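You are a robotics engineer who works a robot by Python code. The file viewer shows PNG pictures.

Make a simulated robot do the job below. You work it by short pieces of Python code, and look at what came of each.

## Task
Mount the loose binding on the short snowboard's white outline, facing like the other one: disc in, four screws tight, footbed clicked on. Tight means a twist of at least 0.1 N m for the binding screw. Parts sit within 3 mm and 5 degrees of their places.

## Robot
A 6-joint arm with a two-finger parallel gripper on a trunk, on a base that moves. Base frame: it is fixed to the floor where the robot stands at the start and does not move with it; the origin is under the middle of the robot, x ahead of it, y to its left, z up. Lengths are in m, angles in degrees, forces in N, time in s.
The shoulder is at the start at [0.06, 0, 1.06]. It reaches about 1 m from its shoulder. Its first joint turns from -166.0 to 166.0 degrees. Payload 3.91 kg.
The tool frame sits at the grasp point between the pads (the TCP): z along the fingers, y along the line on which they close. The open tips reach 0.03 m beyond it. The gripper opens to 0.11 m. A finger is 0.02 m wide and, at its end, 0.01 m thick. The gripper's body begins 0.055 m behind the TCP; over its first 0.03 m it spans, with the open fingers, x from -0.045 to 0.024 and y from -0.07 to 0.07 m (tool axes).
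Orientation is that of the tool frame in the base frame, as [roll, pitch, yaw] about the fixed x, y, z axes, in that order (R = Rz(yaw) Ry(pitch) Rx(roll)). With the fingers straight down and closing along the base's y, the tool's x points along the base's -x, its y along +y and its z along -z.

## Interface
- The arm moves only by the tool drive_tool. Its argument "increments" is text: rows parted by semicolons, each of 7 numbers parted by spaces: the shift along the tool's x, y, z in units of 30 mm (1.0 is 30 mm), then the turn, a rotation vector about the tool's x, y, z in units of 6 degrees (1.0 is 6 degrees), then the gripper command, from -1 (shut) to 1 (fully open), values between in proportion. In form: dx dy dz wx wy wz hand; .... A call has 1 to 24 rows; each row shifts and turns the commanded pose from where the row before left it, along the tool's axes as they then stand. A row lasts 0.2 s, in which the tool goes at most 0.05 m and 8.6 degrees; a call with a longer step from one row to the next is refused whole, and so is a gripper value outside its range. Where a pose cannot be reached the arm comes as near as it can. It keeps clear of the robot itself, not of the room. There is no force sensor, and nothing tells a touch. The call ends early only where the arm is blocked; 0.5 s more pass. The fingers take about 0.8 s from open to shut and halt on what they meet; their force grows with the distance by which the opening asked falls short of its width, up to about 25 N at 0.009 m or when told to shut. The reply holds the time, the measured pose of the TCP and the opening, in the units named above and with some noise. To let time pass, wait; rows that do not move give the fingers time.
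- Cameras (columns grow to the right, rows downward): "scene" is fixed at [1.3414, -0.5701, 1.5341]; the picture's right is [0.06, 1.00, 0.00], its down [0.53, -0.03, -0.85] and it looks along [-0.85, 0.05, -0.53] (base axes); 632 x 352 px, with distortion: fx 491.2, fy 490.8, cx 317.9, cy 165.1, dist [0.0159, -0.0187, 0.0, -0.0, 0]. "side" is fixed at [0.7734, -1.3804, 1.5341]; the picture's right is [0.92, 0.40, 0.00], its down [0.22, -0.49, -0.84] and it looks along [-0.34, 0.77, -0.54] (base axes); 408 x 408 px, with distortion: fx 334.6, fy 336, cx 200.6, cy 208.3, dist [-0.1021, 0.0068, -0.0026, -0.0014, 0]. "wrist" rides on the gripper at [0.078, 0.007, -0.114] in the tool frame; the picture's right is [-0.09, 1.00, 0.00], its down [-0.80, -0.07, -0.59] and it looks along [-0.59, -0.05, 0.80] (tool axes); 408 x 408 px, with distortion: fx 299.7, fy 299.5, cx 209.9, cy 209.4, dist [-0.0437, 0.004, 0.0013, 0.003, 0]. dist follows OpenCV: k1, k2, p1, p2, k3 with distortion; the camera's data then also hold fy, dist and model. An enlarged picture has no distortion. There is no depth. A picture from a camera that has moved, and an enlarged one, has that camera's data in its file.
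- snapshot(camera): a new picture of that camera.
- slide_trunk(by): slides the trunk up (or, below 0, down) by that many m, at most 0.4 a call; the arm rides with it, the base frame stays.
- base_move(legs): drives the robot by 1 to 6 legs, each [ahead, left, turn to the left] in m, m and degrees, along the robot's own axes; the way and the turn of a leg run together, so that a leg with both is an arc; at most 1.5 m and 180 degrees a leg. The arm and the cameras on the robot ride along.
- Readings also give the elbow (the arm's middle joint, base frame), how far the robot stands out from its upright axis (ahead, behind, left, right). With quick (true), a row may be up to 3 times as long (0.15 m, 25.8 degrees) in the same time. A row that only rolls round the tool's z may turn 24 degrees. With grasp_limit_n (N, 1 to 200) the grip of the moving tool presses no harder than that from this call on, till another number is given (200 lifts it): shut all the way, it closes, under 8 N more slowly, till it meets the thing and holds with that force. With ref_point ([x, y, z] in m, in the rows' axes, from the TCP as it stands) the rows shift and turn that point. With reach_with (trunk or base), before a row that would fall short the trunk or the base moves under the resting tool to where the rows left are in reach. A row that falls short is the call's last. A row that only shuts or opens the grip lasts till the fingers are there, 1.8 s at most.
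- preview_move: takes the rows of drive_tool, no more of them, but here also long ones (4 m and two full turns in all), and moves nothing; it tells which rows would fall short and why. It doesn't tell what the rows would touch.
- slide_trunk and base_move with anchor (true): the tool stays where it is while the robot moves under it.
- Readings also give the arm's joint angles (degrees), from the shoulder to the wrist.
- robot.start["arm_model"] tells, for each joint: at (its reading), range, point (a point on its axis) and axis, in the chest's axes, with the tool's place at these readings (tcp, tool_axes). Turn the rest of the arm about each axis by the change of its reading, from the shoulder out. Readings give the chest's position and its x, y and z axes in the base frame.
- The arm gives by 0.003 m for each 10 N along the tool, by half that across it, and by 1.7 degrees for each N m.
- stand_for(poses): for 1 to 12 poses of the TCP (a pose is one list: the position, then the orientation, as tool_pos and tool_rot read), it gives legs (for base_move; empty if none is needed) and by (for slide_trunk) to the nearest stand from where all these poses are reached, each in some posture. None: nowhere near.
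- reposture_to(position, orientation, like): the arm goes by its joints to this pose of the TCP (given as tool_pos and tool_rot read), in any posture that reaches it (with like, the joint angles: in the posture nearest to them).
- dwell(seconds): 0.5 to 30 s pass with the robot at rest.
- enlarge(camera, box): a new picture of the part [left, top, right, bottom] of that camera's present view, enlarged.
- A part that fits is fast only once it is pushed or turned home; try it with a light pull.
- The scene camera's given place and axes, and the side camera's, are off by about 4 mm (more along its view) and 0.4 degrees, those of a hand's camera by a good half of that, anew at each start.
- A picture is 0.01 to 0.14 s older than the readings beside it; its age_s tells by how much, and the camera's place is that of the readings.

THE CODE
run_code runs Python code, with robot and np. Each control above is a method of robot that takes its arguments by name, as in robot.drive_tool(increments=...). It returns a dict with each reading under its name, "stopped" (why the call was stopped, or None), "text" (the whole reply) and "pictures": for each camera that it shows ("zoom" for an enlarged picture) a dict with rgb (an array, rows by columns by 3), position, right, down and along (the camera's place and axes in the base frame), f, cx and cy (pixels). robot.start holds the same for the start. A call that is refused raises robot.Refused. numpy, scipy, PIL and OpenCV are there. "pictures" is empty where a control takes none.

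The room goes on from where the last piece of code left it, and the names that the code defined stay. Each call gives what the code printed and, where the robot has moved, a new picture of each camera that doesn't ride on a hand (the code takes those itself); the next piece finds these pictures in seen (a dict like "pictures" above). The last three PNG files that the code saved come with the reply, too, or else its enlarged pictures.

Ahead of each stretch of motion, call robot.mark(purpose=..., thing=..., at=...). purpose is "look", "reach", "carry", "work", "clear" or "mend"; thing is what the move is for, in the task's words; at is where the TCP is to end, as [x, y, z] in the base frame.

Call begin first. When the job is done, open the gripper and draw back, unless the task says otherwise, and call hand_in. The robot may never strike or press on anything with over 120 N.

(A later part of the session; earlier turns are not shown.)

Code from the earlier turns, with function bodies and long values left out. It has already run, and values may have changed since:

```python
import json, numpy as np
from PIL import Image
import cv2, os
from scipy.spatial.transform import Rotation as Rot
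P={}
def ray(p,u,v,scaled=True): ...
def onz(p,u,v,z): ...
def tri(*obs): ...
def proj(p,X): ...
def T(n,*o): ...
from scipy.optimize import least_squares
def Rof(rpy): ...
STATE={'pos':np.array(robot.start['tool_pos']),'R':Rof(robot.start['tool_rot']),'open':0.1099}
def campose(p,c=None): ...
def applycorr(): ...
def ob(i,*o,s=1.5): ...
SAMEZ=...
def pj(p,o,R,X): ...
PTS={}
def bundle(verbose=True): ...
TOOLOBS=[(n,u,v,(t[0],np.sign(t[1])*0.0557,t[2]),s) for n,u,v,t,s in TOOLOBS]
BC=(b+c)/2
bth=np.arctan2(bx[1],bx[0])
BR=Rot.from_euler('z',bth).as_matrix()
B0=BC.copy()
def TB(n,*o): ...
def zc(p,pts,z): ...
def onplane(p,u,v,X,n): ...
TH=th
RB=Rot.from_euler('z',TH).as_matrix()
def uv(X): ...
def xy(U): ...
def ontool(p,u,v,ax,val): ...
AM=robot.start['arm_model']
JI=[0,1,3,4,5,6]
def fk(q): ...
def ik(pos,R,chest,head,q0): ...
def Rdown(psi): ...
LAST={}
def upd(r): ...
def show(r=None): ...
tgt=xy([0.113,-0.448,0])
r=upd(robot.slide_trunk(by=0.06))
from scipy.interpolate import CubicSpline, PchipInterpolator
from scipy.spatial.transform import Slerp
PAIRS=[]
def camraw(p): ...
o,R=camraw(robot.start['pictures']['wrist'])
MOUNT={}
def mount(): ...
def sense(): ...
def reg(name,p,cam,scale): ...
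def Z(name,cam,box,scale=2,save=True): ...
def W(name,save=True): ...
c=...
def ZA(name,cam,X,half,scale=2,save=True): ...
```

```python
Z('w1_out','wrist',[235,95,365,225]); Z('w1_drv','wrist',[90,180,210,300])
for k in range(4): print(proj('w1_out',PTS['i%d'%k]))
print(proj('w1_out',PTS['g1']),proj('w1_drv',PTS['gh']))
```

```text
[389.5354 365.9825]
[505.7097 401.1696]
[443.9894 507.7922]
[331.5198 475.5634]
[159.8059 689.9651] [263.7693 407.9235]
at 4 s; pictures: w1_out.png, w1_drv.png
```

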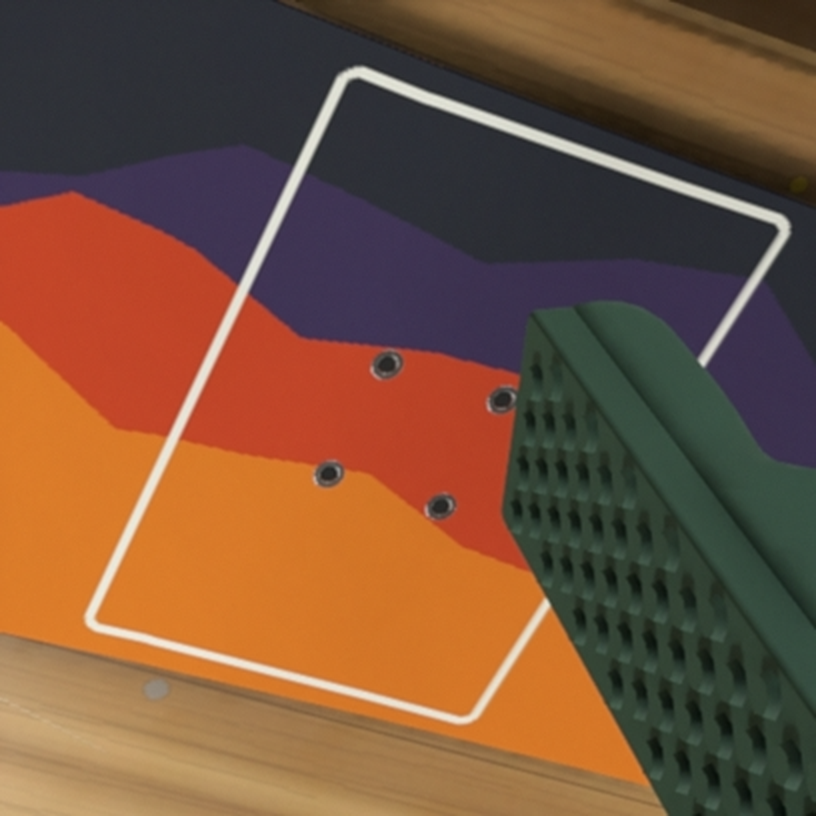

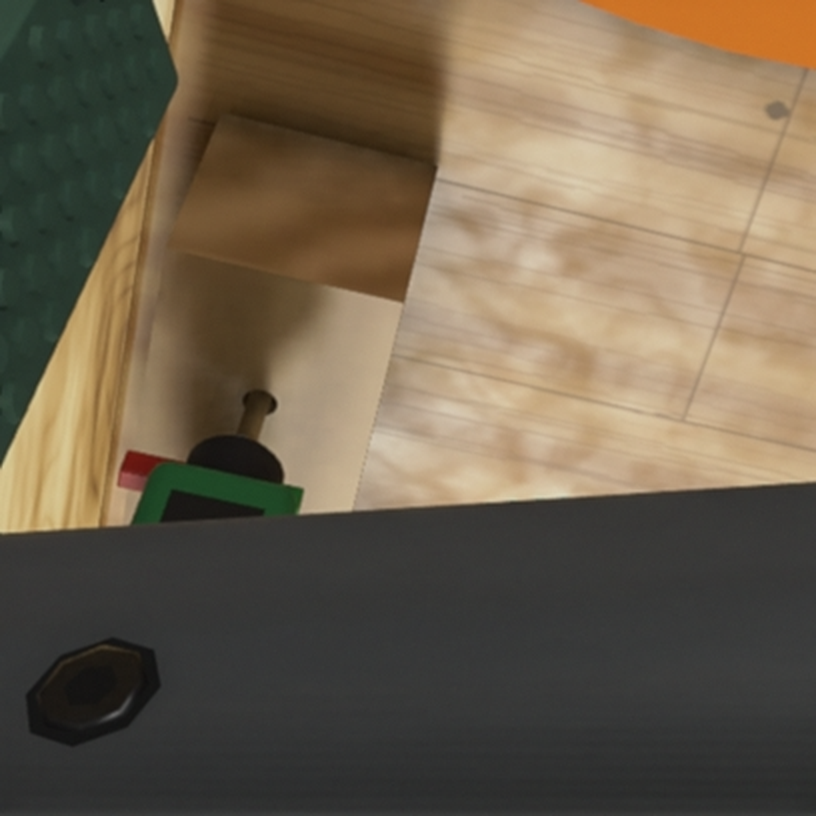

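```python
from scipy.spatial import cKDTree
for k,(a,b) in enumerate([(386.5,364.5),(502,400),(440.5,506.5),(328.5,473.5)]): ob('i%d'%k,('w1_out',a,b),s=1)
ob('g1',('w1_out',156,690)); ob('gh',('w1_drv',260,402),s=2); ob('g3',('w1_drv',777,110),('sd_drv',609,198),('sc_drv',1155,553)); SAMEZ[-1].append('g3')
ob('t3',('w1_out',74,191),('sc_out',235,152),s=2); SAMEZ[0].append('t3')
sol=bundle()
def boxp(x0,x1,y0,y1,z0,z1,d=4):
    g=[np.linspace(a,b,max(2,int(abs(b-a)/d)+1)) for a,b in((x0,x1),(y0,y1),(z0,z1))]
    X=np.stack(np.meshgrid(*g,indexing='ij'),-1); m=np.zeros(X.shape[:3],bool); m[[0,-1]]=m[:,[0,-1]]=m[:,:,[0,-1]]=True
    return X[m]/1000
def bindcloud():
    L=[boxp(-105,105,-60,60,0,10),boxp(-90,86,60,68,0,35),boxp(-90,86,-68,-60,0,35),boxp(122,146,-12,12,50,100)]
    for x,w,sg,zt,yt in[(-60,15,1,85,87),(40,15,1,109,94),(-60,7.5,-1,85,87),(40,7.5,-1,109,94)]:
        for t in np.linspace(0,1,22):
            y=70+(yt-70)*t; z=27+(zt-27)*t; ex=8 if(sg>0 and t>.7) else 0
            L.append(boxp(x-w,x+w,sg*(y-2.5),sg*(y+2.5+ex),z,z+.1))
    for z in np.arange(40,220,4.):
        t=(z-43)/174; xb=122+36*t; hw=np.interp(z,[43,110,160,200,219],[57,55,47,28,8]); dep=np.interp(z,[43,160,219],[35,20,1])
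        y=np.linspace(-hw,hw,30)
        for o in(-2,3): L.append(np.c_[xb+o-dep*(y/hw)**2,y,np.full(30,z)]/1000)
    a=np.linspace(-1,1,50)
    for o in(-6,6):
        for dz in(-6,6): L.append(np.c_[55+(75+o)*np.cos(a*np.pi/2)**.6,(68+o)*np.sin(a*np.pi/2),48-14*a**4+dz]/1000)
    return np.nan_to_num(np.vstack(L))
BCL=bindcloud()
def gripcloud(w):
    h=w*500; L=[boxp(-22,22,-60,60,-105,-55),boxp(-45,-22,-16,16,-95,-55),boxp(60,100,-10,24,-146,-106),boxp(40,60,-5,15,-135,-120)]
    for s in(-1,1): L+=[boxp(-10,10,s*h,s*(h+10),0,30,2),boxp(-11,11,s*h,s*(h+15),-55,0,3)]
    a=np.linspace(0,2*np.pi,50)
    for z in np.arange(-260,-105,8.): L.append(np.c_[48*np.cos(a),48*np.sin(a),np.full(50,z)]/1000)
    return np.vstack(L)
ENV={'mounted':BCL@RB.T+xy([0.551,-0.135,0.8483]),'loose':BCL@BR.T+B0,
     'screws':boxp(770,782,-308,-188,856,866)@RB.T,'fb':boxp(801,917,-312,-152,850,867)@RB.T,'disc':boxp(878,973,-423,-329,850,872)@RB.T,
     'drivers':np.vstack([boxp(770,817,-852,-806,910,1067),boxp(862,898,-845,-810,910,1037)])@RB.T}
CHEST=np.array(LAST['chest position'])
def seed(pos,R):
    d=pos-CHEST-[0.06,0,0]; az=np.degrees(np.arctan2(d[1],d[0])); psi=np.degrees(np.arctan2(R[1,0],R[0,0])); return [-az,40,0,70,0,70,(az-(psi-180)+180)%360-180]
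def check(path,carried=None,skip=()):
    trees={k:cKDTree(v) for k,v in ENV.items() if k not in skip}; best={}; q=None; worst=0
    for i,(pos,R,w) in enumerate(path):
        parts={'grip':gripcloud(w)@R.T+pos}
        if carried is not None: parts['load']=carried@R.T+pos
        q,e=ik(pos,R,CHEST,0.0,seed(pos,R) if q is None else q); worst=max(worst,e); pts=fk(q)[2]
        parts['forearm-axis']=CHEST+pts[3]+np.linspace(0,1,20)[:,None]*(pts[4]-pts[3])
        for pn,X in parts.items():
            for k,t in trees.items():
                d=t.query(X,distance_upper_bound=0.15)[0].min()
                if d<best.get((pn,k),(0.15,))[0]: best[(pn,k)]=(round(d,4),i)
    print('clearances',{k:(float(v[0]),v[1]) for k,v in best.items()},'ik err',round(worst,2),'q end',q.round(0))
CMD={'pos':STATE['pos'].copy(),'R':STATE['R'].copy(),'w':0.11}
def plan(wps,vmax=0.042,wmax=7.5,ramp=3,n=None,start=None,endslow=1.0):
    # wps: list of (pos,R or None,w or None); smooth path from CMD
    s0=start or (CMD['pos'],CMD['R'],CMD['w']); Ps=[np.array(s0[0])];Rs=[s0[1]];Ws=[s0[2]]
    for p,R,w in wps: Ps.append(np.array(p,float));Rs.append(Rs[-1] if R is None else R);Ws.append(Ws[-1] if w is None else w)
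    Ps=np.array(Ps); RR=Rot.from_matrix(Rs); rv=[np.zeros(3)]
    d=[max(np.linalg.norm(Ps[i+1]-Ps[i])/vmax,np.degrees((RR[i].inv()*RR[i+1]).magnitude())/wmax,1e-3) for i in range(len(Ps)-1)]
    s=np.r_[0,np.cumsum(d)]; ss=np.linspace(0,s[-1],600)
    sp=PchipInterpolator(s,Ps@RB); sl=Slerp(s,RR); X=sp(ss)@RB.T; Q=sl(ss)
    dl=np.maximum(np.linalg.norm(np.diff(X,axis=0),axis=1)/vmax,np.degrees((Q[:-1].inv()*Q[1:]).magnitude())/wmax); L=np.r_[0,np.cumsum(dl+1e-9)]
    N=n or int(np.ceil(L[-1]+ramp*(0.5+0.5*endslow)-0.5)); N=max(N,1); k=np.arange(N)+0.5
    v=np.minimum(1,np.minimum(k/ramp,(N-k)/(ramp*endslow))); u=np.cumsum(v)/v.sum()*L[-1]; si=np.clip(np.interp(u,L,ss),0,s[-1])
    return [(RB@sp(t),sl([t])[0].as_matrix(),float(np.interp(t,s,Ws))) for t in si]
def torows(path,start=None):
    p0,R0=start or (CMD['pos'],CMD['R']); rows=[]
    for p,R,w in path:
        d=R0.T@(p-p0)/0.03; rv=np.degrees(Rot.from_matrix(R0.T@R).as_rotvec())/6
        rows.append(' '.join('%.5f'%x for x in(*d,*rv,np.clip(w/0.055-1,-1,1)))); p0,R0=p,R
    return rows
def run(path,**kw):
    rows=torows(path); assert len(rows)<=24,len(rows)
    r=upd(robot.drive_tool(increments='; '.join(rows),**kw)); CMD['pos'],CMD['R'],CMD['w']=path[-1][0].copy(),path[-1][1].copy(),path[-1][2]
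    sense(); show(r); print('  meas uv',uv(STATE['pos']),'meas-cmd mm',(uv(STATE['pos']-CMD['pos'])*1000).round(2),'deg',np.degrees(RB.T@Rot.from_matrix(STATE['R']@CMD['R'].T).as_rotvec()).round(2))
    if r['stopped']: print(r['text'])
    return r
a,b,c=PTS['b2a'],PTS['b2b'],PTS['b2c']; BC=(b+c)/2; bth=(np.arctan2((c-a)[1],(c-a)[0])+np.arctan2((b-a)[1],(b-a)[0])+np.pi/2)/2; BR=Rot.from_euler('z',bth).as_matrix(); B0=BC-[0,0,0.01]
ENV['loose']=BCL@BR.T+B0
psiB=np.degrees(bth-TH)-180; Rg=Rdown(psiB); G=B0+BR@np.array([-0.015,0.064,0.043]); print(psiB,uv(G))
path=plan([(xy([0.68,-0.30,1.21]),Rdown(-115),0.05),(xy([0.775,-0.06,1.10]),Rg,0.036),(G+[0,0,0.10],Rg,0.036)],vmax=0.047,ramp=2.5); print(len(path))
check(path); check(plan([(G,Rg,0.036)],start=path[-1]))
print(robot.preview_move(increments='; '.join(torows(path)))['text'])
```

```text
Traceback (most recent call last):
  File "code19", line 6, in <module>
    sol=bundle()
  File "code12", line 75, in bundle
    applycorr()
    ~~~~~~~~~^^
  File "code12", line 16, in applycorr
    o,R=campose(p); p['position']=o; p['right'],p['down'],p['along']=R.T
        ~~~~~~~^^^
  File "code12", line 11, in campose
    c=CORR[p['cam']] if c is None else c
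           ~^^^^^^^
KeyError: 'cam'
at 4 s; pictures: none, as the robot has not moved
```

```python
for n in [n for n,p in P.items() if 'cam' not in p]: del P[n]
sol=bundle()
def boxp(x0,x1,y0,y1,z0,z1,d=4):
    g=[np.linspace(a,b,max(2,int(abs(b-a)/d)+1)) for a,b in((x0,x1),(y0,y1),(z0,z1))]
    X=np.stack(np.meshgrid(*g,indexing='ij'),-1); m=np.zeros(X.shape[:3],bool); m[[0,-1]]=m[:,[0,-1]]=m[:,:,[0,-1]]=True
    return X[m]/1000
def bindcloud():
    L=[boxp(-105,105,-60,60,0,10),boxp(-90,86,60,68,0,35),boxp(-90,86,-68,-60,0,35),boxp(122,146,-12,12,50,100)]
    for x,w,sg,zt,yt in[(-60,15,1,85,87),(40,15,1,109,94),(-60,7.5,-1,85,87),(40,7.5,-1,109,94)]:
        for t in np.linspace(0,1,22):
            y=70+(yt-70)*t; z=27+(zt-27)*t; ex=8 if(sg>0 and t>.7) else 0
            L.append(boxp(x-w,x+w,sg*(y-2.5),sg*(y+2.5+ex),z,z+.1))
    for z in np.arange(40,220,4.):
        t=(z-43)/174; xb=122+36*t; hw=np.interp(z,[43,110,160,200,219],[57,55,47,28,8]); dep=np.interp(z,[43,160,219],[35,20,1])
        y=np.linspace(-hw,hw,30)
        for o in(-2,3): L.append(np.c_[xb+o-dep*(y/hw)**2,y,np.full(30,z)]/1000)
    a=np.linspace(-.999,.999,50)
    for o in(-6,6):
        for dz in(-6,6): L.append(np.c_[55+(75+o)*np.cos(a*np.pi/2)**.6,(68+o)*np.sin(a*np.pi/2),48-14*a**4+dz]/1000)
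    return np.vstack(L)
BCL=bindcloud()
def gripcloud(w):
    h=w*500; L=[boxp(-22,22,-60,60,-105,-55),boxp(-45,-22,-16,16,-95,-55),boxp(60,100,-10,24,-146,-106),boxp(40,60,-5,15,-135,-120)]
    for s in(-1,1): L+=[boxp(-10,10,s*h,s*(h+10),0,30,2),boxp(-11,11,s*h,s*(h+15),-55,0,3)]
    a=np.linspace(0,2*np.pi,50)
    for z in np.arange(-260,-105,8.): L.append(np.c_[48*np.cos(a),48*np.sin(a),np.full(50,z)]/1000)
    return np.vstack(L)
ENV={'mounted':BCL@RB.T+xy([0.551,-0.135,0.8483]),'loose':BCL@BR.T+B0,
     'screws':boxp(770,782,-308,-188,856,866)@RB.T,'fb':boxp(801,917,-312,-152,850,867)@RB.T,'disc':boxp(878,973,-423,-329,850,872)@RB.T,
     'drivers':np.vstack([boxp(770,817,-852,-806,910,1067),boxp(862,898,-845,-810,910,1037)])@RB.T}
CHEST=np.array(LAST['chest position'])
def seed(pos,R):
    d=pos-CHEST-[0.06,0,0]; az=np.degrees(np.arctan2(d[1],d[0])); psi=np.degrees(np.arctan2(R[1,0],R[0,0])); return [-az,40,0,70,0,70,(az-(psi-180)+180)%360-180]
def check(path,carried=None,skip=()):
    trees={k:cKDTree(v) for k,v in ENV.items() if k not in skip}; best={}; q=None; worst=0
    for i,(pos,R,w) in enumerate(path):
        parts={'grip':gripcloud(w)@R.T+pos}
        if carried is not None: parts['load']=carried@R.T+pos
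        q,e=ik(pos,R,CHEST,0.0,seed(pos,R) if q is None else q); worst=max(worst,e); pts=fk(q)[2]
        parts['forearm-axis']=CHEST+pts[3]+np.linspace(0,1,20)[:,None]*(pts[4]-pts[3])
        for pn,X in parts.items():
            for k,t in trees.items():
                d=t.query(X,distance_upper_bound=0.12)[0].min()
                if d<best.get((pn,k),(0.12,))[0]: best[(pn,k)]=(round(d,4),i)
    print('clearances',{k:(float(v[0]),v[1]) for k,v in best.items()},'ik err',round(worst,2),'q end',q.round(0))
CMD={'pos':STATE['pos'].copy(),'R':STATE['R'].copy(),'w':0.11}
def plan(wps,vmax=0.042,wmax=7.5,ramp=3,n=None,start=None,endslow=1.0):
    s0=start or (CMD['pos'],CMD['R'],CMD['w']); Ps=[np.array(s0[0])];Rs=[s0[1]];Ws=[s0[2]]
    for p,R,w in wps: Ps.append(np.array(p,float));Rs.append(Rs[-1] if R is None else R);Ws.append(Ws[-1] if w is None else w)
    Ps=np.array(Ps); RR=Rot.from_matrix(Rs)
    d=[max(np.linalg.norm(Ps[i+1]-Ps[i])/vmax,np.degrees((RR[i].inv()*RR[i+1]).magnitude())/wmax,1e-3) for i in range(len(Ps)-1)]
    s=np.r_[0,np.cumsum(d)]; ss=np.linspace(0,s[-1],600)
    sp=PchipInterpolator(s,Ps@RB); sl=Slerp(s,RR); X=sp(ss)@RB.T; Q=sl(ss)
    dl=np.maximum(np.linalg.norm(np.diff(X,axis=0),axis=1)/vmax,np.degrees((Q[:-1].inv()*Q[1:]).magnitude())/wmax); L=np.r_[0,np.cumsum(dl+1e-9)]
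    def prof(N):
        k=np.arange(N)+0.5; return np.minimum(1,np.minimum(k/ramp,(N-k)/(ramp*endslow)))
    N=n or 1
    while not n and prof(N).sum()<L[-1]: N+=1
    v=prof(N); u=np.cumsum(v)/v.sum()*L[-1]; si=np.clip(np.interp(u,L,ss),0,s[-1])
    return [(RB@sp(t),sl([t])[0].as_matrix(),float(np.interp(t,s,Ws))) for t in si]
def torows(path,start=None):
    p0,R0=start or (CMD['pos'],CMD['R']); rows=[]
    for p,R,w in path:
        d=R0.T@(p-p0)/0.03; rv=np.degrees(Rot.from_matrix(R0.T@R).as_rotvec())/6
        rows.append(' '.join('%.5f'%x for x in(*d,*rv,np.clip(w/0.055-1,-1,1)))); p0,R0=p,R
    return rows
def run(path,**kw):
    rows=torows(path); assert len(rows)<=24,len(rows)
    r=upd(robot.drive_tool(increments='; '.join(rows),**kw)); CMD['pos'],CMD['R'],CMD['w']=path[-1][0].copy(),path[-1][1].copy(),path[-1][2]
    sense(); show(r); print('  meas uv',uv(STATE['pos']),'meas-cmd mm',(uv(STATE['pos']-CMD['pos'])*1000).round(2),'deg',np.degrees(RB.T@Rot.from_matrix(STATE['R']@CMD['R'].T).as_rotvec()).round(2))
    if r['stopped']: print(r['text'])
    return r
a,b,c=PTS['b2a'],PTS['b2b'],PTS['b2c']; BC=(b+c)/2; bth=(np.arctan2((c-a)[1],(c-a)[0])+np.arctan2((b-a)[1],(b-a)[0])+np.pi/2)/2; BR=Rot.from_euler('z',bth).as_matrix(); B0=BC-[0,0,0.01]
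ENV['loose']=BCL@BR.T+B0
psiB=np.degrees(bth-TH)-180; Rg=Rdown(psiB); G=B0+BR@np.array([-0.015,0.064,0.043]); print(psiB,uv(G))
path=plan([(xy([0.68,-0.30,1.21]),Rdown(-115),0.05),(xy([0.775,-0.06,1.10]),Rg,0.036),(G+[0,0,0.10],Rg,0.036)],vmax=0.047,ramp=2.5); print(len(path))
check(path); check(plan([(G,Rg,0.036)],start=path[-1]))
print(robot.preview_move(increments='; '.join(torows(path)))['text'])
```

```text
cost 10.985349532237475 221
scene [-0.709  -0.7377  6.7024] [-0.0341  0.0276  0.1735]
side [-0.6643  4.0975 -3.814 ] [-0.0344 -0.2127  0.0023]
wrist [-0.7175 -1.3179  1.5538] [-0.0508 -0.0972  0.07  ]
stop 0 [-0.0478 -0.0113 -0.0327] [-0.0103  0.014  -0.0338]
stop 1 [0.0565 0.0314 0.0489] [ 0.006  -0.0191  0.0251]
sd_out t1 [-2.6  0.3]
w0_fl (0.01, np.float64(-0.0557), 0.03) [ 1.4 -4.3]
w0_fl (-0.01, np.float64(-0.0557), 0.03) [5.4 2.6]
w0_fr (0.01, np.float64(0.0557), 0.03) [-1.7 -4.2]
w0_fr (-0.01, np.float64(0.0557), 0.03) [-5.5  5.5]
-95.21635238043348 [ 0.7859 -0.004   0.8901]
23
clearances {('grip', 'mounted'): (0.048, 17), ('grip', 'loose'): (0.0303, 22)} ik err 0.0 q end [-17.  72.   0.  26.   0.  81. -46.]
clearances {('grip', 'mounted'): (0.0487, 2), ('grip', 'loose'): (0.0031, 5), ('forearm-axis', 'mounted'): (0.099, 5)} ik err 0.0 q end [-17.  79.   0.  28.   0.  73. -46.]
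every row is in reach
at 4 s; pictures: scene, side
```

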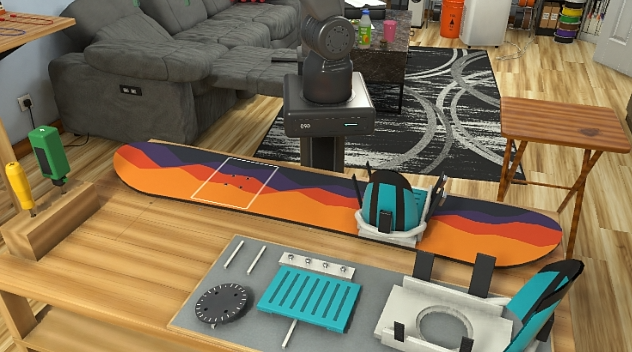

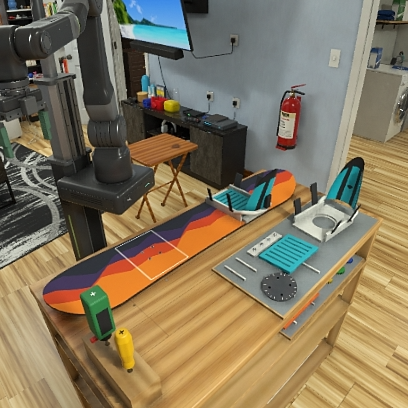

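```python
path=plan([(xy([0.68,-0.30,1.21]),Rdown(-115),0.05),(xy([0.778,-0.05,1.09]),Rg,0.036),(G+[0,0,0.085],Rg,0.036)],vmax=0.047,ramp=2.5); print(len(path)); check(path)
robot.mark(purpose='reach',thing='loose binding',at=list(G))
r=run(path)
W('w2'); ZA('sc_g2','scene',STATE['pos']+[0,0,-0.02],60); ZA('sd_g2','side',STATE['pos']+[0,0,0.0],55)
```

```text
23
clearances {('grip', 'mounted'): (0.0508, 17), ('grip', 'loose'): (0.0238, 22)} ik err 0.0 q end [-17.  73.   0.  27.   0.  80. -46.]
t 9.9 stopped None uv [ 0.786  -0.0038  0.9731] psi -94.87 z-axis [ 0.0029 -0.0073 -1.    ] open 0.036 q [-16.7, 72.8, 0.0, 27.7, -0.5, 79.4, -45.7]
  meas uv [ 0.7863 -0.0024  0.9741] meas-cmd mm [ 0.33  1.53 -1.  ] deg [-0.39 -0.2   0.26]
at 10 s; pictures: scene, side, w2.png, sc_g2.png, sd_g2.png
```

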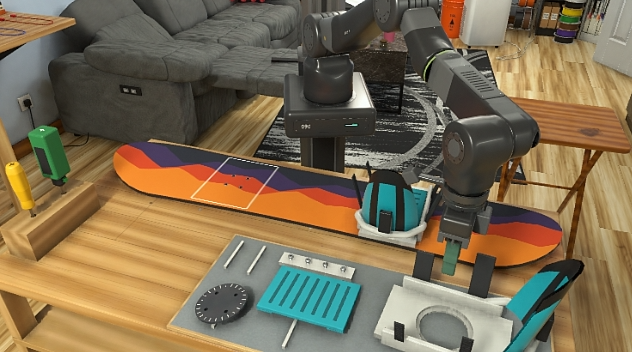

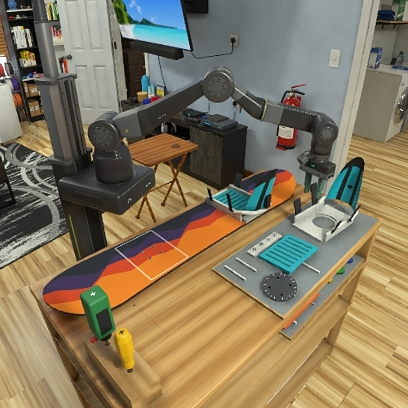

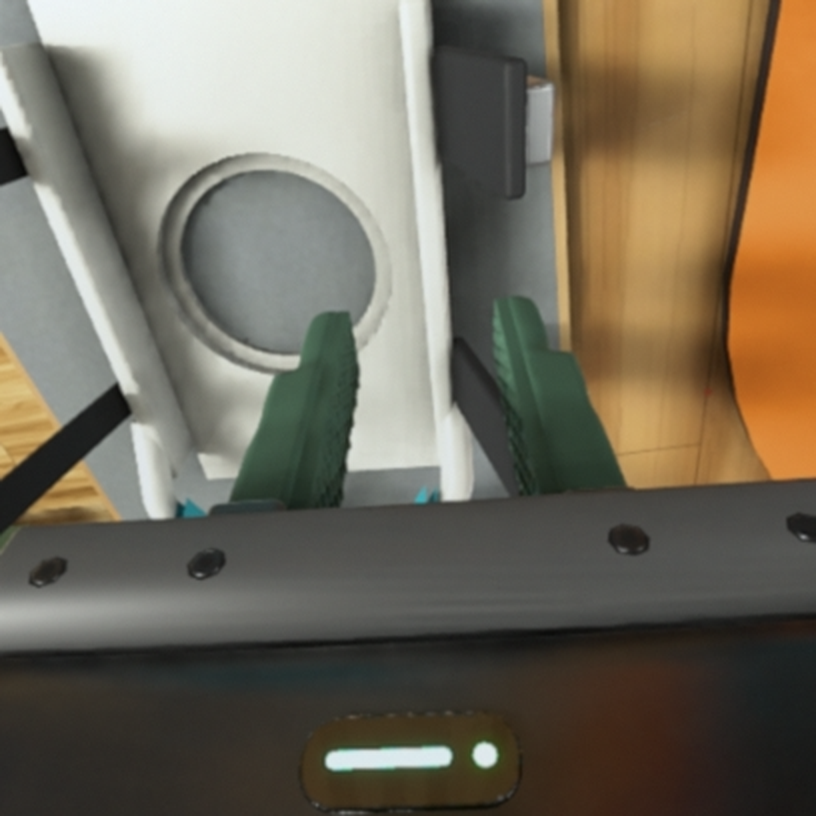

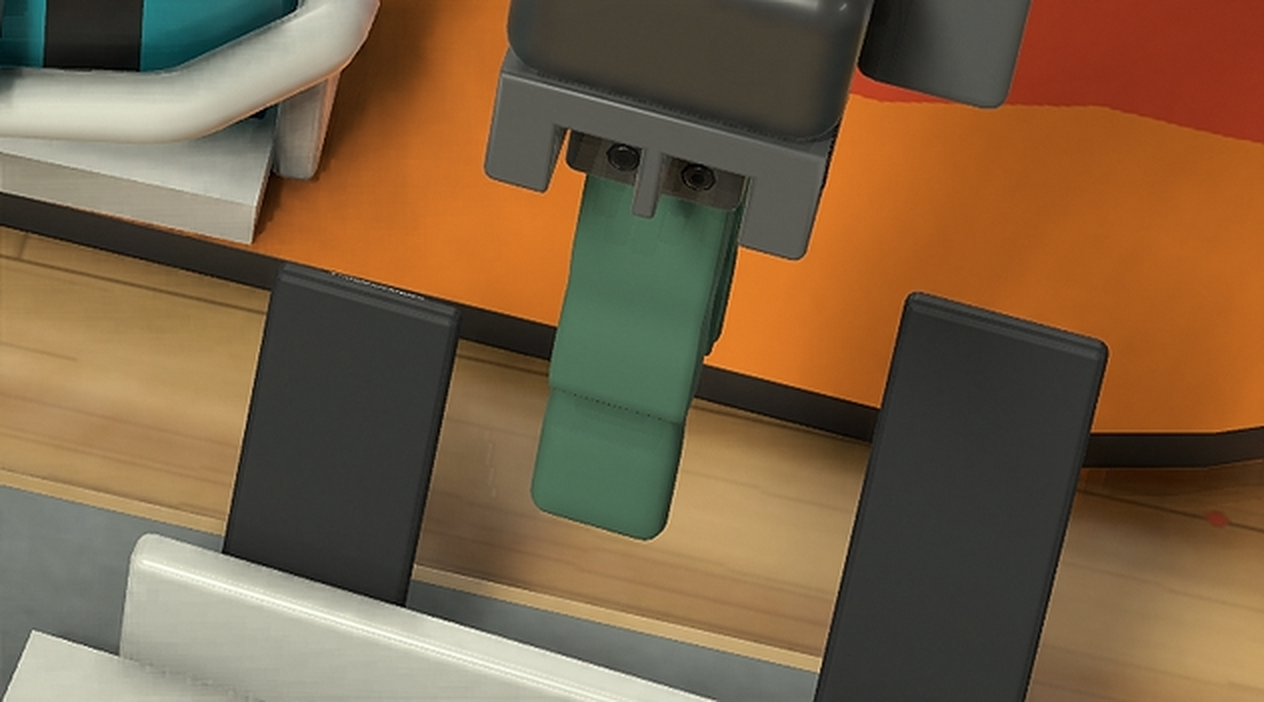

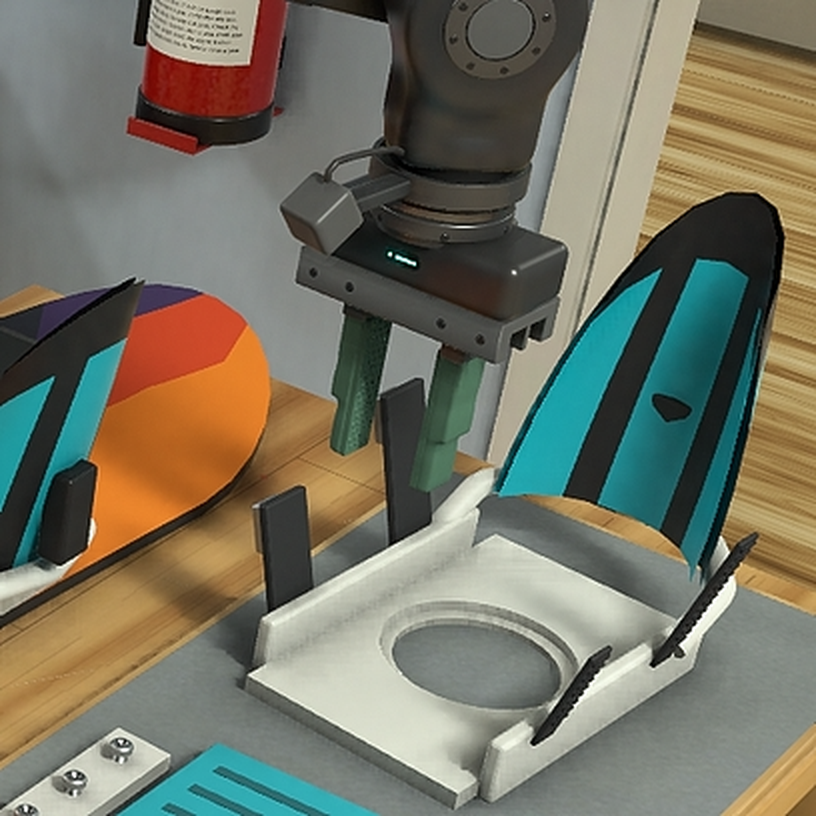

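```python
def circ(c,r,R=np.eye(3),n=72):
    a=np.linspace(0,2*np.pi,n); return np.array(c)+(np.c_[r*np.cos(a),r*np.sin(a),0*a])@R.T
def over(name,lines,out=None,col=(255,0,255)):
    p=P[name]; im=p['big'].copy()
    for L in lines:
        q=np.array([proj(p,X) for X in np.atleast_2d(L)])
        if len(q)==1: cv2.circle(im,tuple((q[0]*16).astype(int)),40,col,1,cv2.LINE_AA,4)
        else: cv2.polylines(im,[(q*16).astype(np.int32)],False,col,1,cv2.LINE_AA,4)
    Image.fromarray(im).save((out or name)+'.png')
def bindlines(o,R):
    f=lambda L:np.array(L)/1000@R.T+o
    return [f([(-105,-60,10),(105,-60,10),(105,60,10),(-105,60,10),(-105,-60,10)]),circ(o+R[:,2]*.01,.048,R),circ(o+R[:,2]*.004,.040,R),
      f([(-89,60,35),(85,60,35),(85,68,35),(-89,68,35),(-89,60,35)]),f([(-89,-60,35),(85,-60,35),(85,-68,35),(-89,-68,35),(-89,-60,35)])]
def fingerlines(p):
    p=P[p]; h=p['open']*500; L=[]
    for s in(-1,1):
        L.append(np.array([(10,s*h,-30),(10,s*h,30),(-10,s*h,30),(-10,s*h,-30)])/1000@p['tR'].T+p['tpos'])
        L.append(np.array([(10,s*h,30),(10,s*(h+10),30),(-10,s*(h+10),30),(-10,s*h,30)])/1000@p['tR'].T+p['tpos'])
    return L
Z('w2z','wrist',[60,50,280,270],save=False); ZA('sd_g2z','side',STATE['pos']+[0,0,-0.04],34,save=False)
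for n in('w2z','sc_g2','sd_g2z'): over(n,bindlines(B0,BR)+fingerlines(n))
```

```text
at 10 s; pictures: w2z.png, sc_g2.png, sd_g2z.png
```

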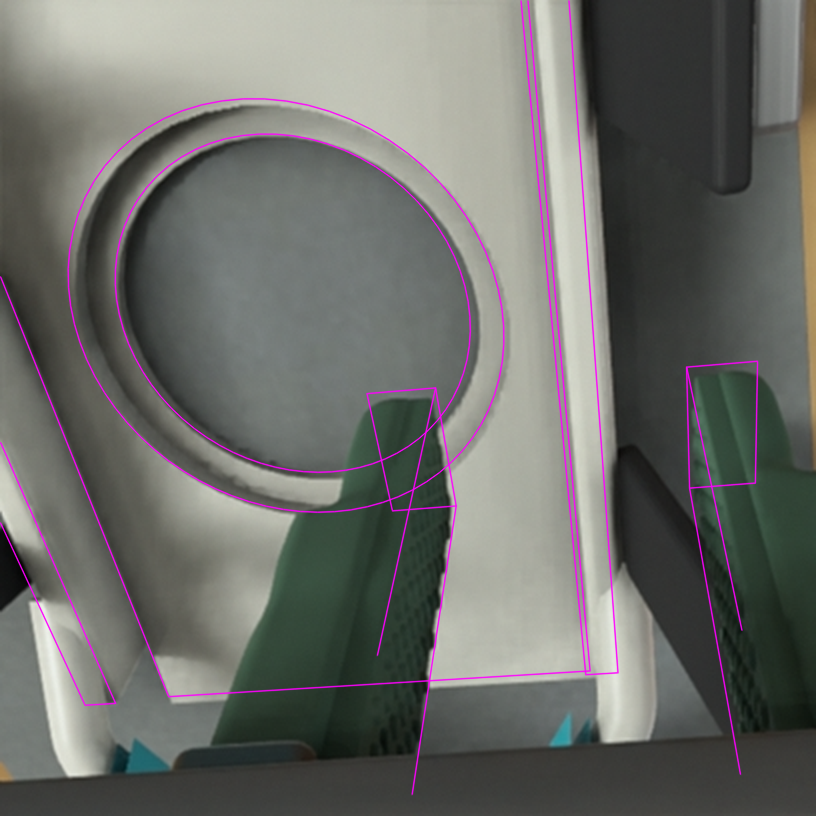

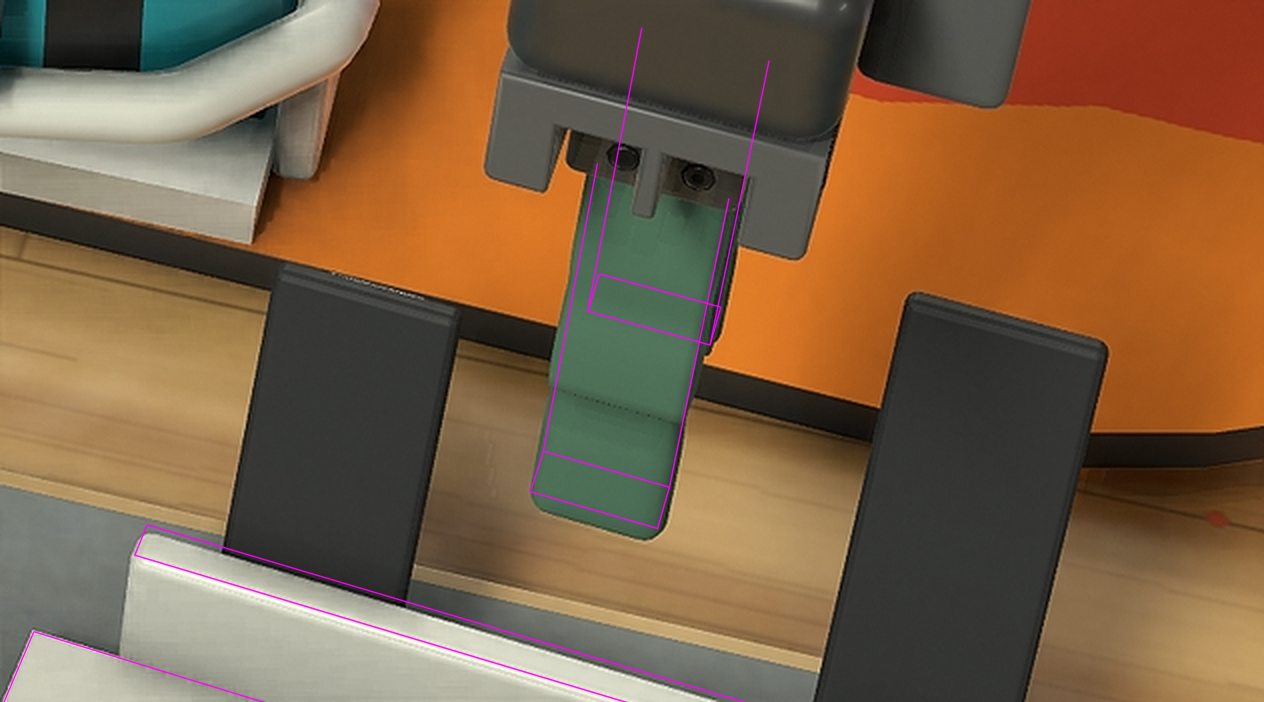

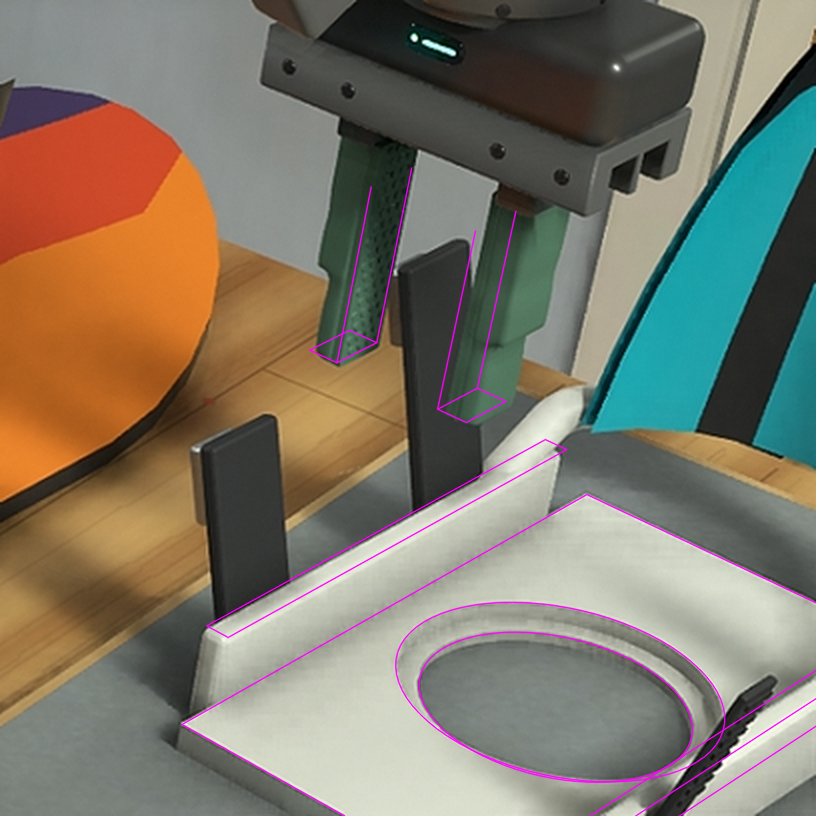

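```python
Z('w2d','wrist',[300,150,390,240])
print(proj('w2d',tri(('sc_g2',1217,519),('sd_g2z',209,400))[0]))
ZA('sd_g2t','side',STATE['pos']+[0,0,-0.02],17)
```

```text
[463.6758 405.04  ]
at 10 s; pictures: w2d.png, sd_g2t.png
```

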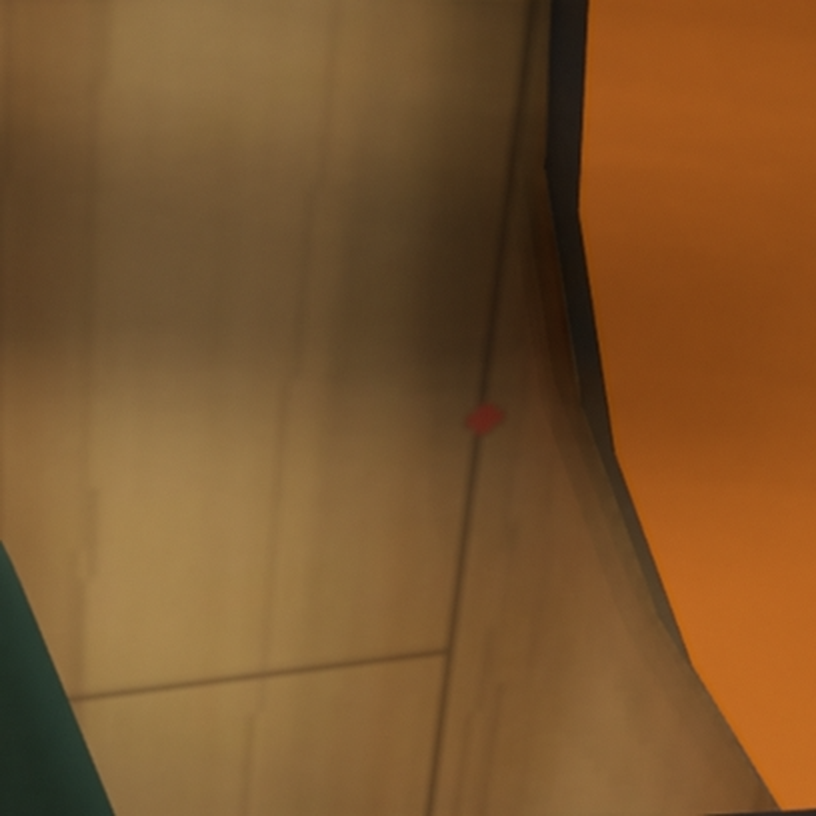

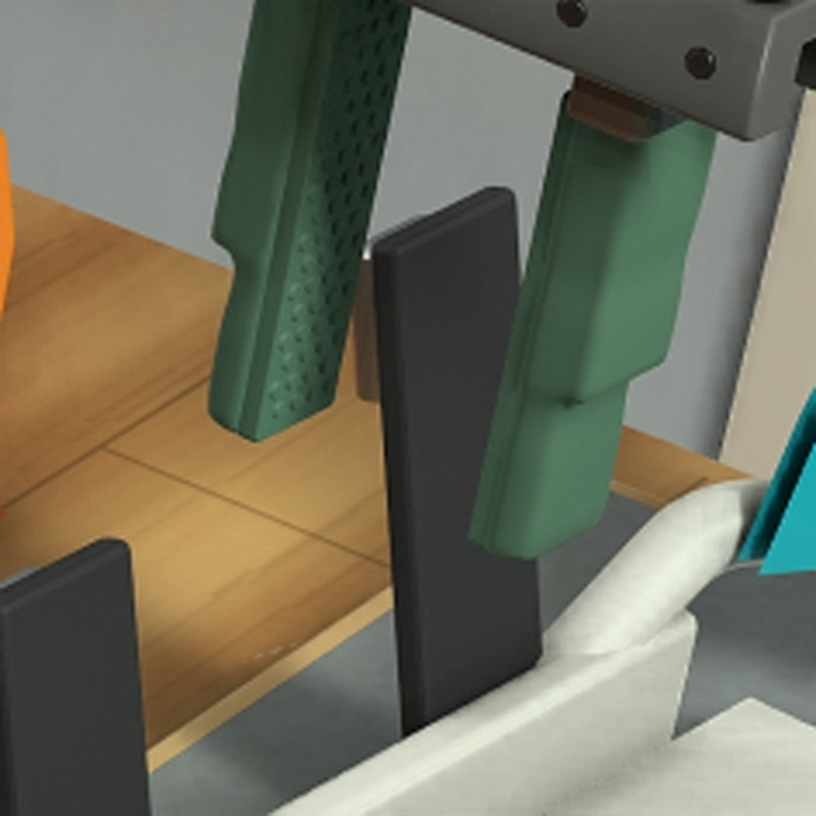

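```python
ob('g4',('sc_g2',1217,519),('sd_g2z',209,400),('w2d',485,419),s=1.5); SAMEZ[-1].append('g4')
ob('g5',('sd_g2t',104,449),('w2d',447,652),('sc_b2',1153,218),s=2.5); SAMEZ[-1].append('g5')
TOOLOBS+=[('sd_g2t',256,441,(0.0098,0.0187,0.03),4),('sd_g2t',334,404,(-0.0098,0.0187,0.03),4),('sd_g2t',470,538,(0.0098,-0.0187,0.03),4),
 ('w2z',431,398,(0.0098,-0.0187,0.03),4),('w2z',695,373,(0.0098,0.0187,0.03),4),('sc_g2',596,528,(0,-0.027,0.03),5)]
sol=bundle()
def refB():
    a,b,c=PTS['b2a'],PTS['b2b'],PTS['b2c']; BC=(b+c)/2; bth=(np.arctan2((c-a)[1],(c-a)[0])+np.arctan2((b-a)[1],(b-a)[0])+np.pi/2)/2
    return BC-[0,0,0.01],Rot.from_euler('z',bth).as_matrix(),bth
B0,BR,bth=refB(); print(uv(B0),np.degrees(bth-TH),uv(np.mean([PTS['i%d'%k] for k in range(4)],0)))
for n in('w2z','sc_g2'): over(n,bindlines(B0,BR)+fingerlines(n))
```

```text
cost 20.613349184494943 253
scene [-0.1934 -3.5535  8.608 ] [-0.1181  0.0362  0.1032]
side [-1.0007  3.6789 -1.1145] [-0.0003 -0.2323 -0.065 ]
wrist [-1.0722 -1.7774  1.5812] [-0.0245  0.0092  0.0005]
stop 0 [-0.2012 -0.0223  0.0992] [-0.0212  0.0203 -0.0493]
stop 1 [0.1639 0.1519 0.1367] [ 0.0438 -0.0661  0.033 ]
stop 2 [ 0.0544 -0.1142 -0.2424] [-0.0446 -0.0016  0.0235]
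sd_out t1 [-2.8  0.5]
sd_g2t g5 [-1.  -2.8]
sc_g0 (-0.01, np.float64(0.0557), 0.03) [-2.7  2.8]
w0_fl (-0.01, np.float64(-0.0557), 0.03) [5.6 8.5]
w0_fr (0.01, np.float64(0.0557), 0.03) [-0.5  4.7]
w0_fr (-0.01, np.float64(0.0557), 0.03) [-4.9 13.7]
sd_g2t (0.0098, -0.0187, 0.03) [-2.9  1.6]
w2z (0.0098, -0.0187, 0.03) [ 0.2 -5.4]
w2z (0.0098, 0.0187, 0.03) [-3.1 -1.5]
sc_g2 (0, -0.027, 0.03) [-5.1 -7. ]
[0.8488 0.0054 0.8481] 84.85115543513207 [ 0.55   -0.5351  0.8483]
at 10 s; pictures: w2z.png, sc_g2.png
```

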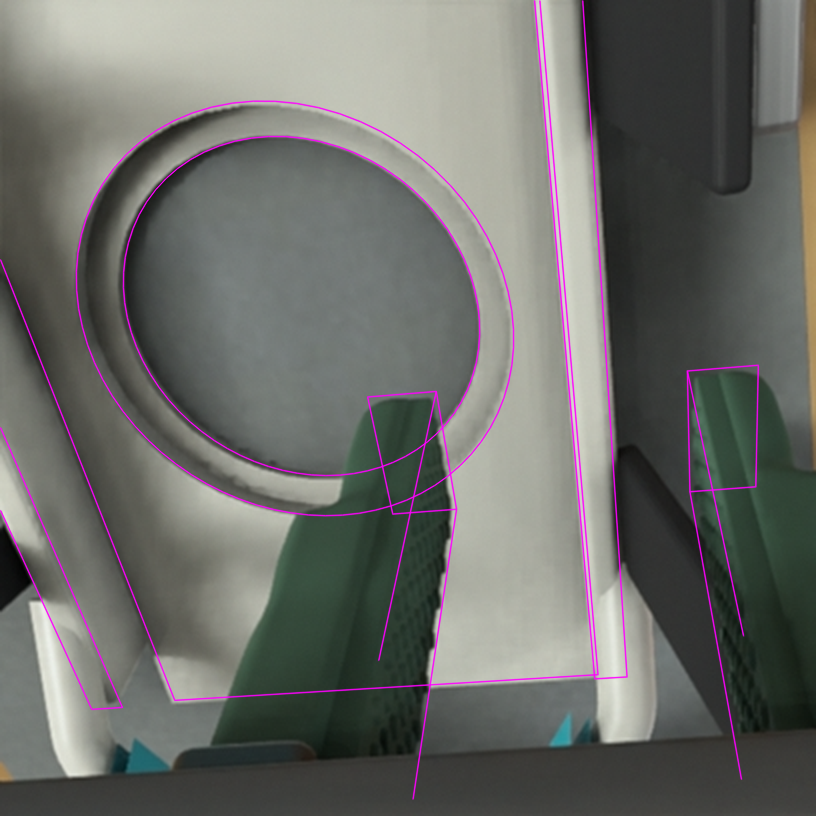

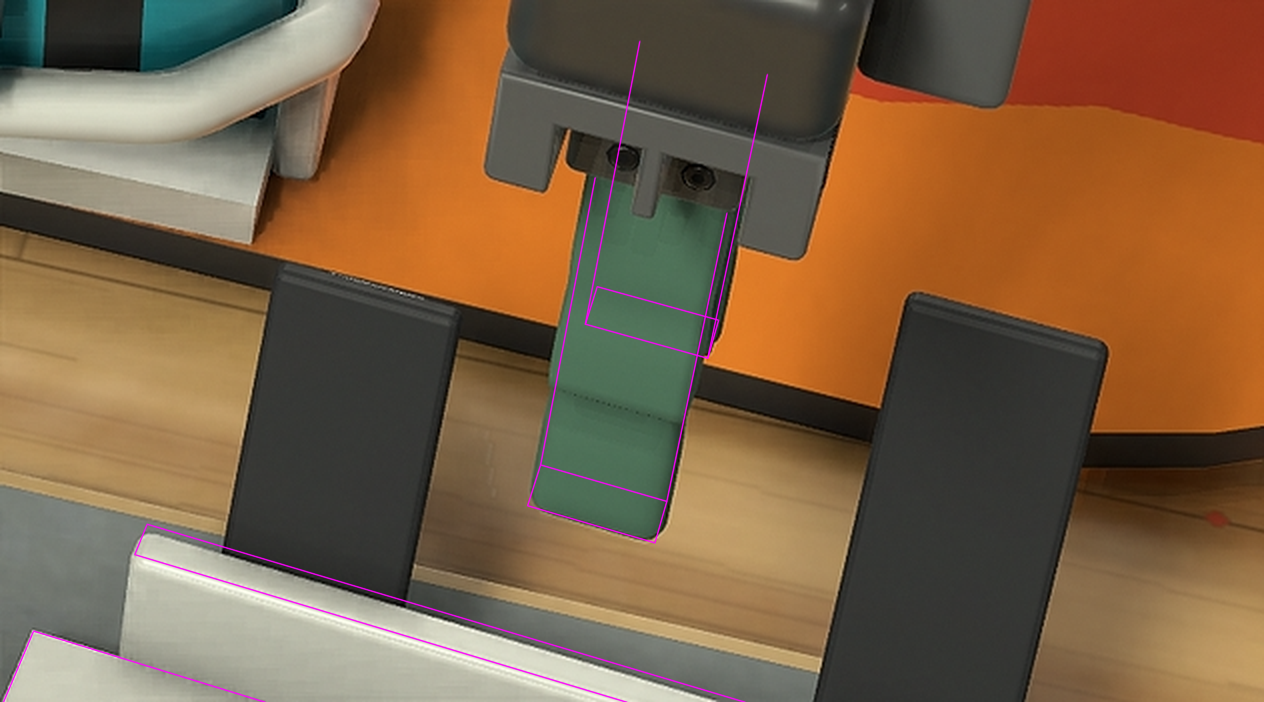

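```python
def tocmd(pos,R):
    # commanded pose that should give this measured pose, from the present offset
    dR=STATE['R']@CMD['R'].T; return np.array(pos)-(STATE['pos']-CMD['pos']), dR.T@R
def hold(w,n=1,at=None):
    p,R=(CMD['pos'],CMD['R']) if at is None else at[:2]; return [(p.copy(),R.copy(),w)]*n
psiB=np.degrees(bth-TH)-180; Rg=Rdown(psiB); G=B0+BR@np.array([-0.014,0.064,0.0425])
p,R=tocmd(G,Rg); path=plan([(p,R,0.03)],vmax=0.025,ramp=2,endslow=1.5); print(len(path))
r=run(path+hold(0.0,2,path[-1]))
W('w3'); ZA('sd_g3','side',B0+[0,0,0.04],40)
```

```text
6
t 12.3 stopped None uv [ 0.7841 -0.004   0.8907] psi -95.17 z-axis [ 0.0002  0.0017 -1.    ] open 0.0085 q [-16.5, 78.4, 0.0, 29.6, 0.0, 71.8, -45.7]
  meas uv [ 0.7842 -0.0046  0.89  ] meas-cmd mm [ 0.78 -0.18 -1.58] deg [-0.3  -0.09  0.3 ]
at 12 s; pictures: scene, side, w3.png, sd_g3.png
```

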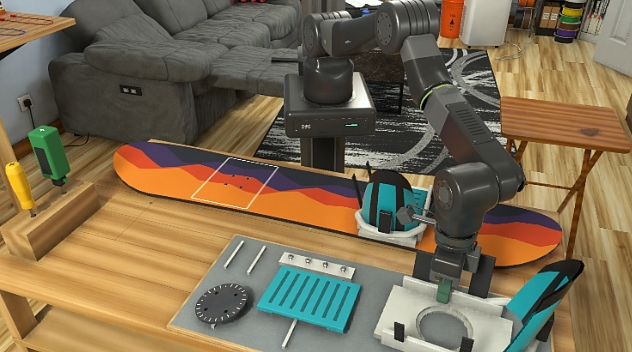

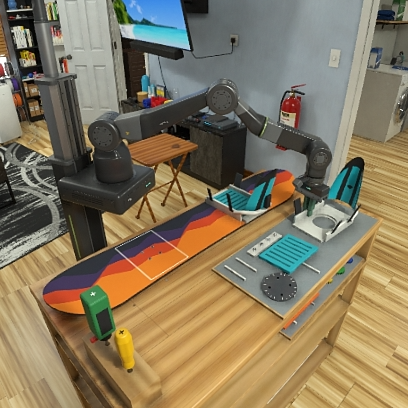

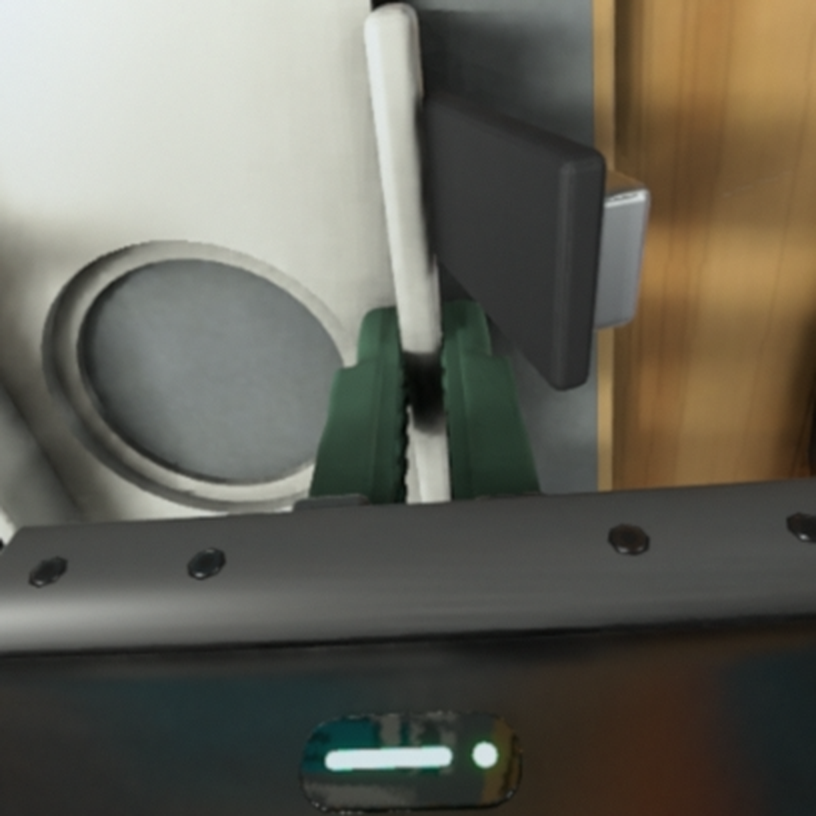

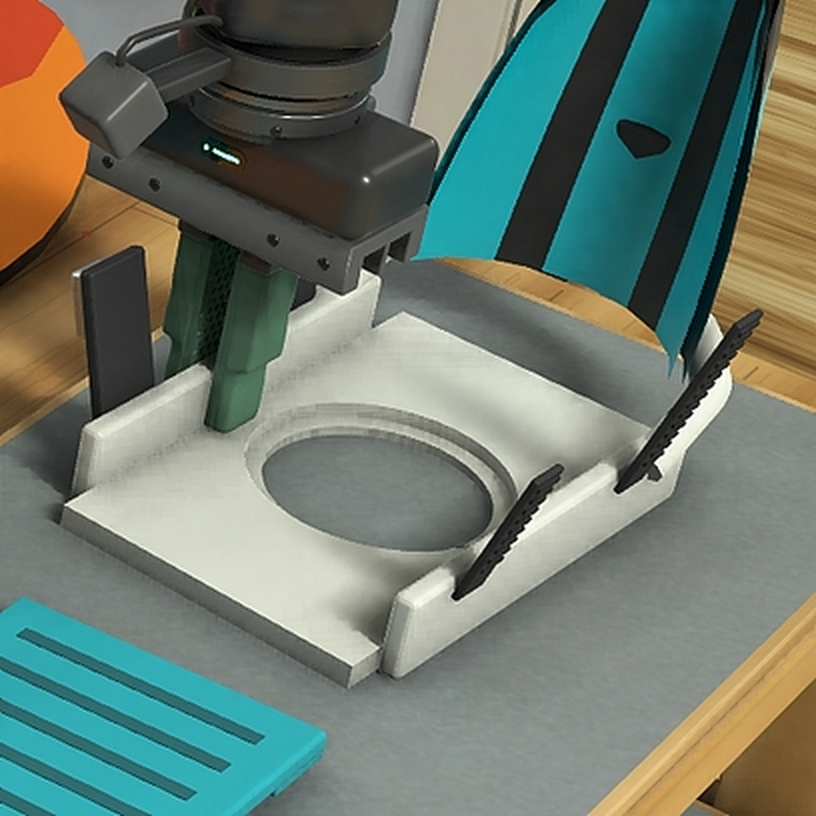

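```python
LOADB=(BCL@BR.T+B0-STATE['pos'])@STATE['R']
HB_o=STATE['R'].T@(B0-STATE['pos']); HB_R=STATE['R'].T@BR; print(HB_o)
C0=np.mean([PTS['i%d'%k] for k in range(4)],0)
Rp=RB@HB_R.T; Gp=C0-Rp@HB_o; print(uv(Gp))
robot.mark(purpose='carry',thing='loose binding',at=list(Gp))
path=plan([(CMD['pos']+xy([0.003,0,0.06]),None,0.0)],vmax=0.02,ramp=2); 
r=run(path)
W('w4'); ZA('sd_g4','side',B0+[0,0,0.08],40); ZA('sc_g4','scene',B0+[0,0,0.08],90)
ob_=STATE['pos']+STATE['R']@HB_o; oR=STATE['R']@HB_R
for n in('w4','sd_g4','sc_g4'): over(n,bindlines(ob_,oR))
```

```text
[-0.0156 -0.0635  0.0418]
[ 0.5344 -0.4717  0.8902]
t 14.0 stopped None uv [ 0.7861 -0.0034  0.9516] psi -95.27 z-axis [-0.0021 -0.0033 -1.    ] open 0.0085 q [-16.6, 74.1, 0.0, 28.6, -0.1, 77.4, -45.5]
  meas uv [ 0.7861 -0.0042  0.95  ] meas-cmd mm [-0.38  0.21 -1.53] deg [-0.66  0.07  0.19]
at 14 s; pictures: scene, side, w4.png, sd_g4.png, sc_g4.png
```

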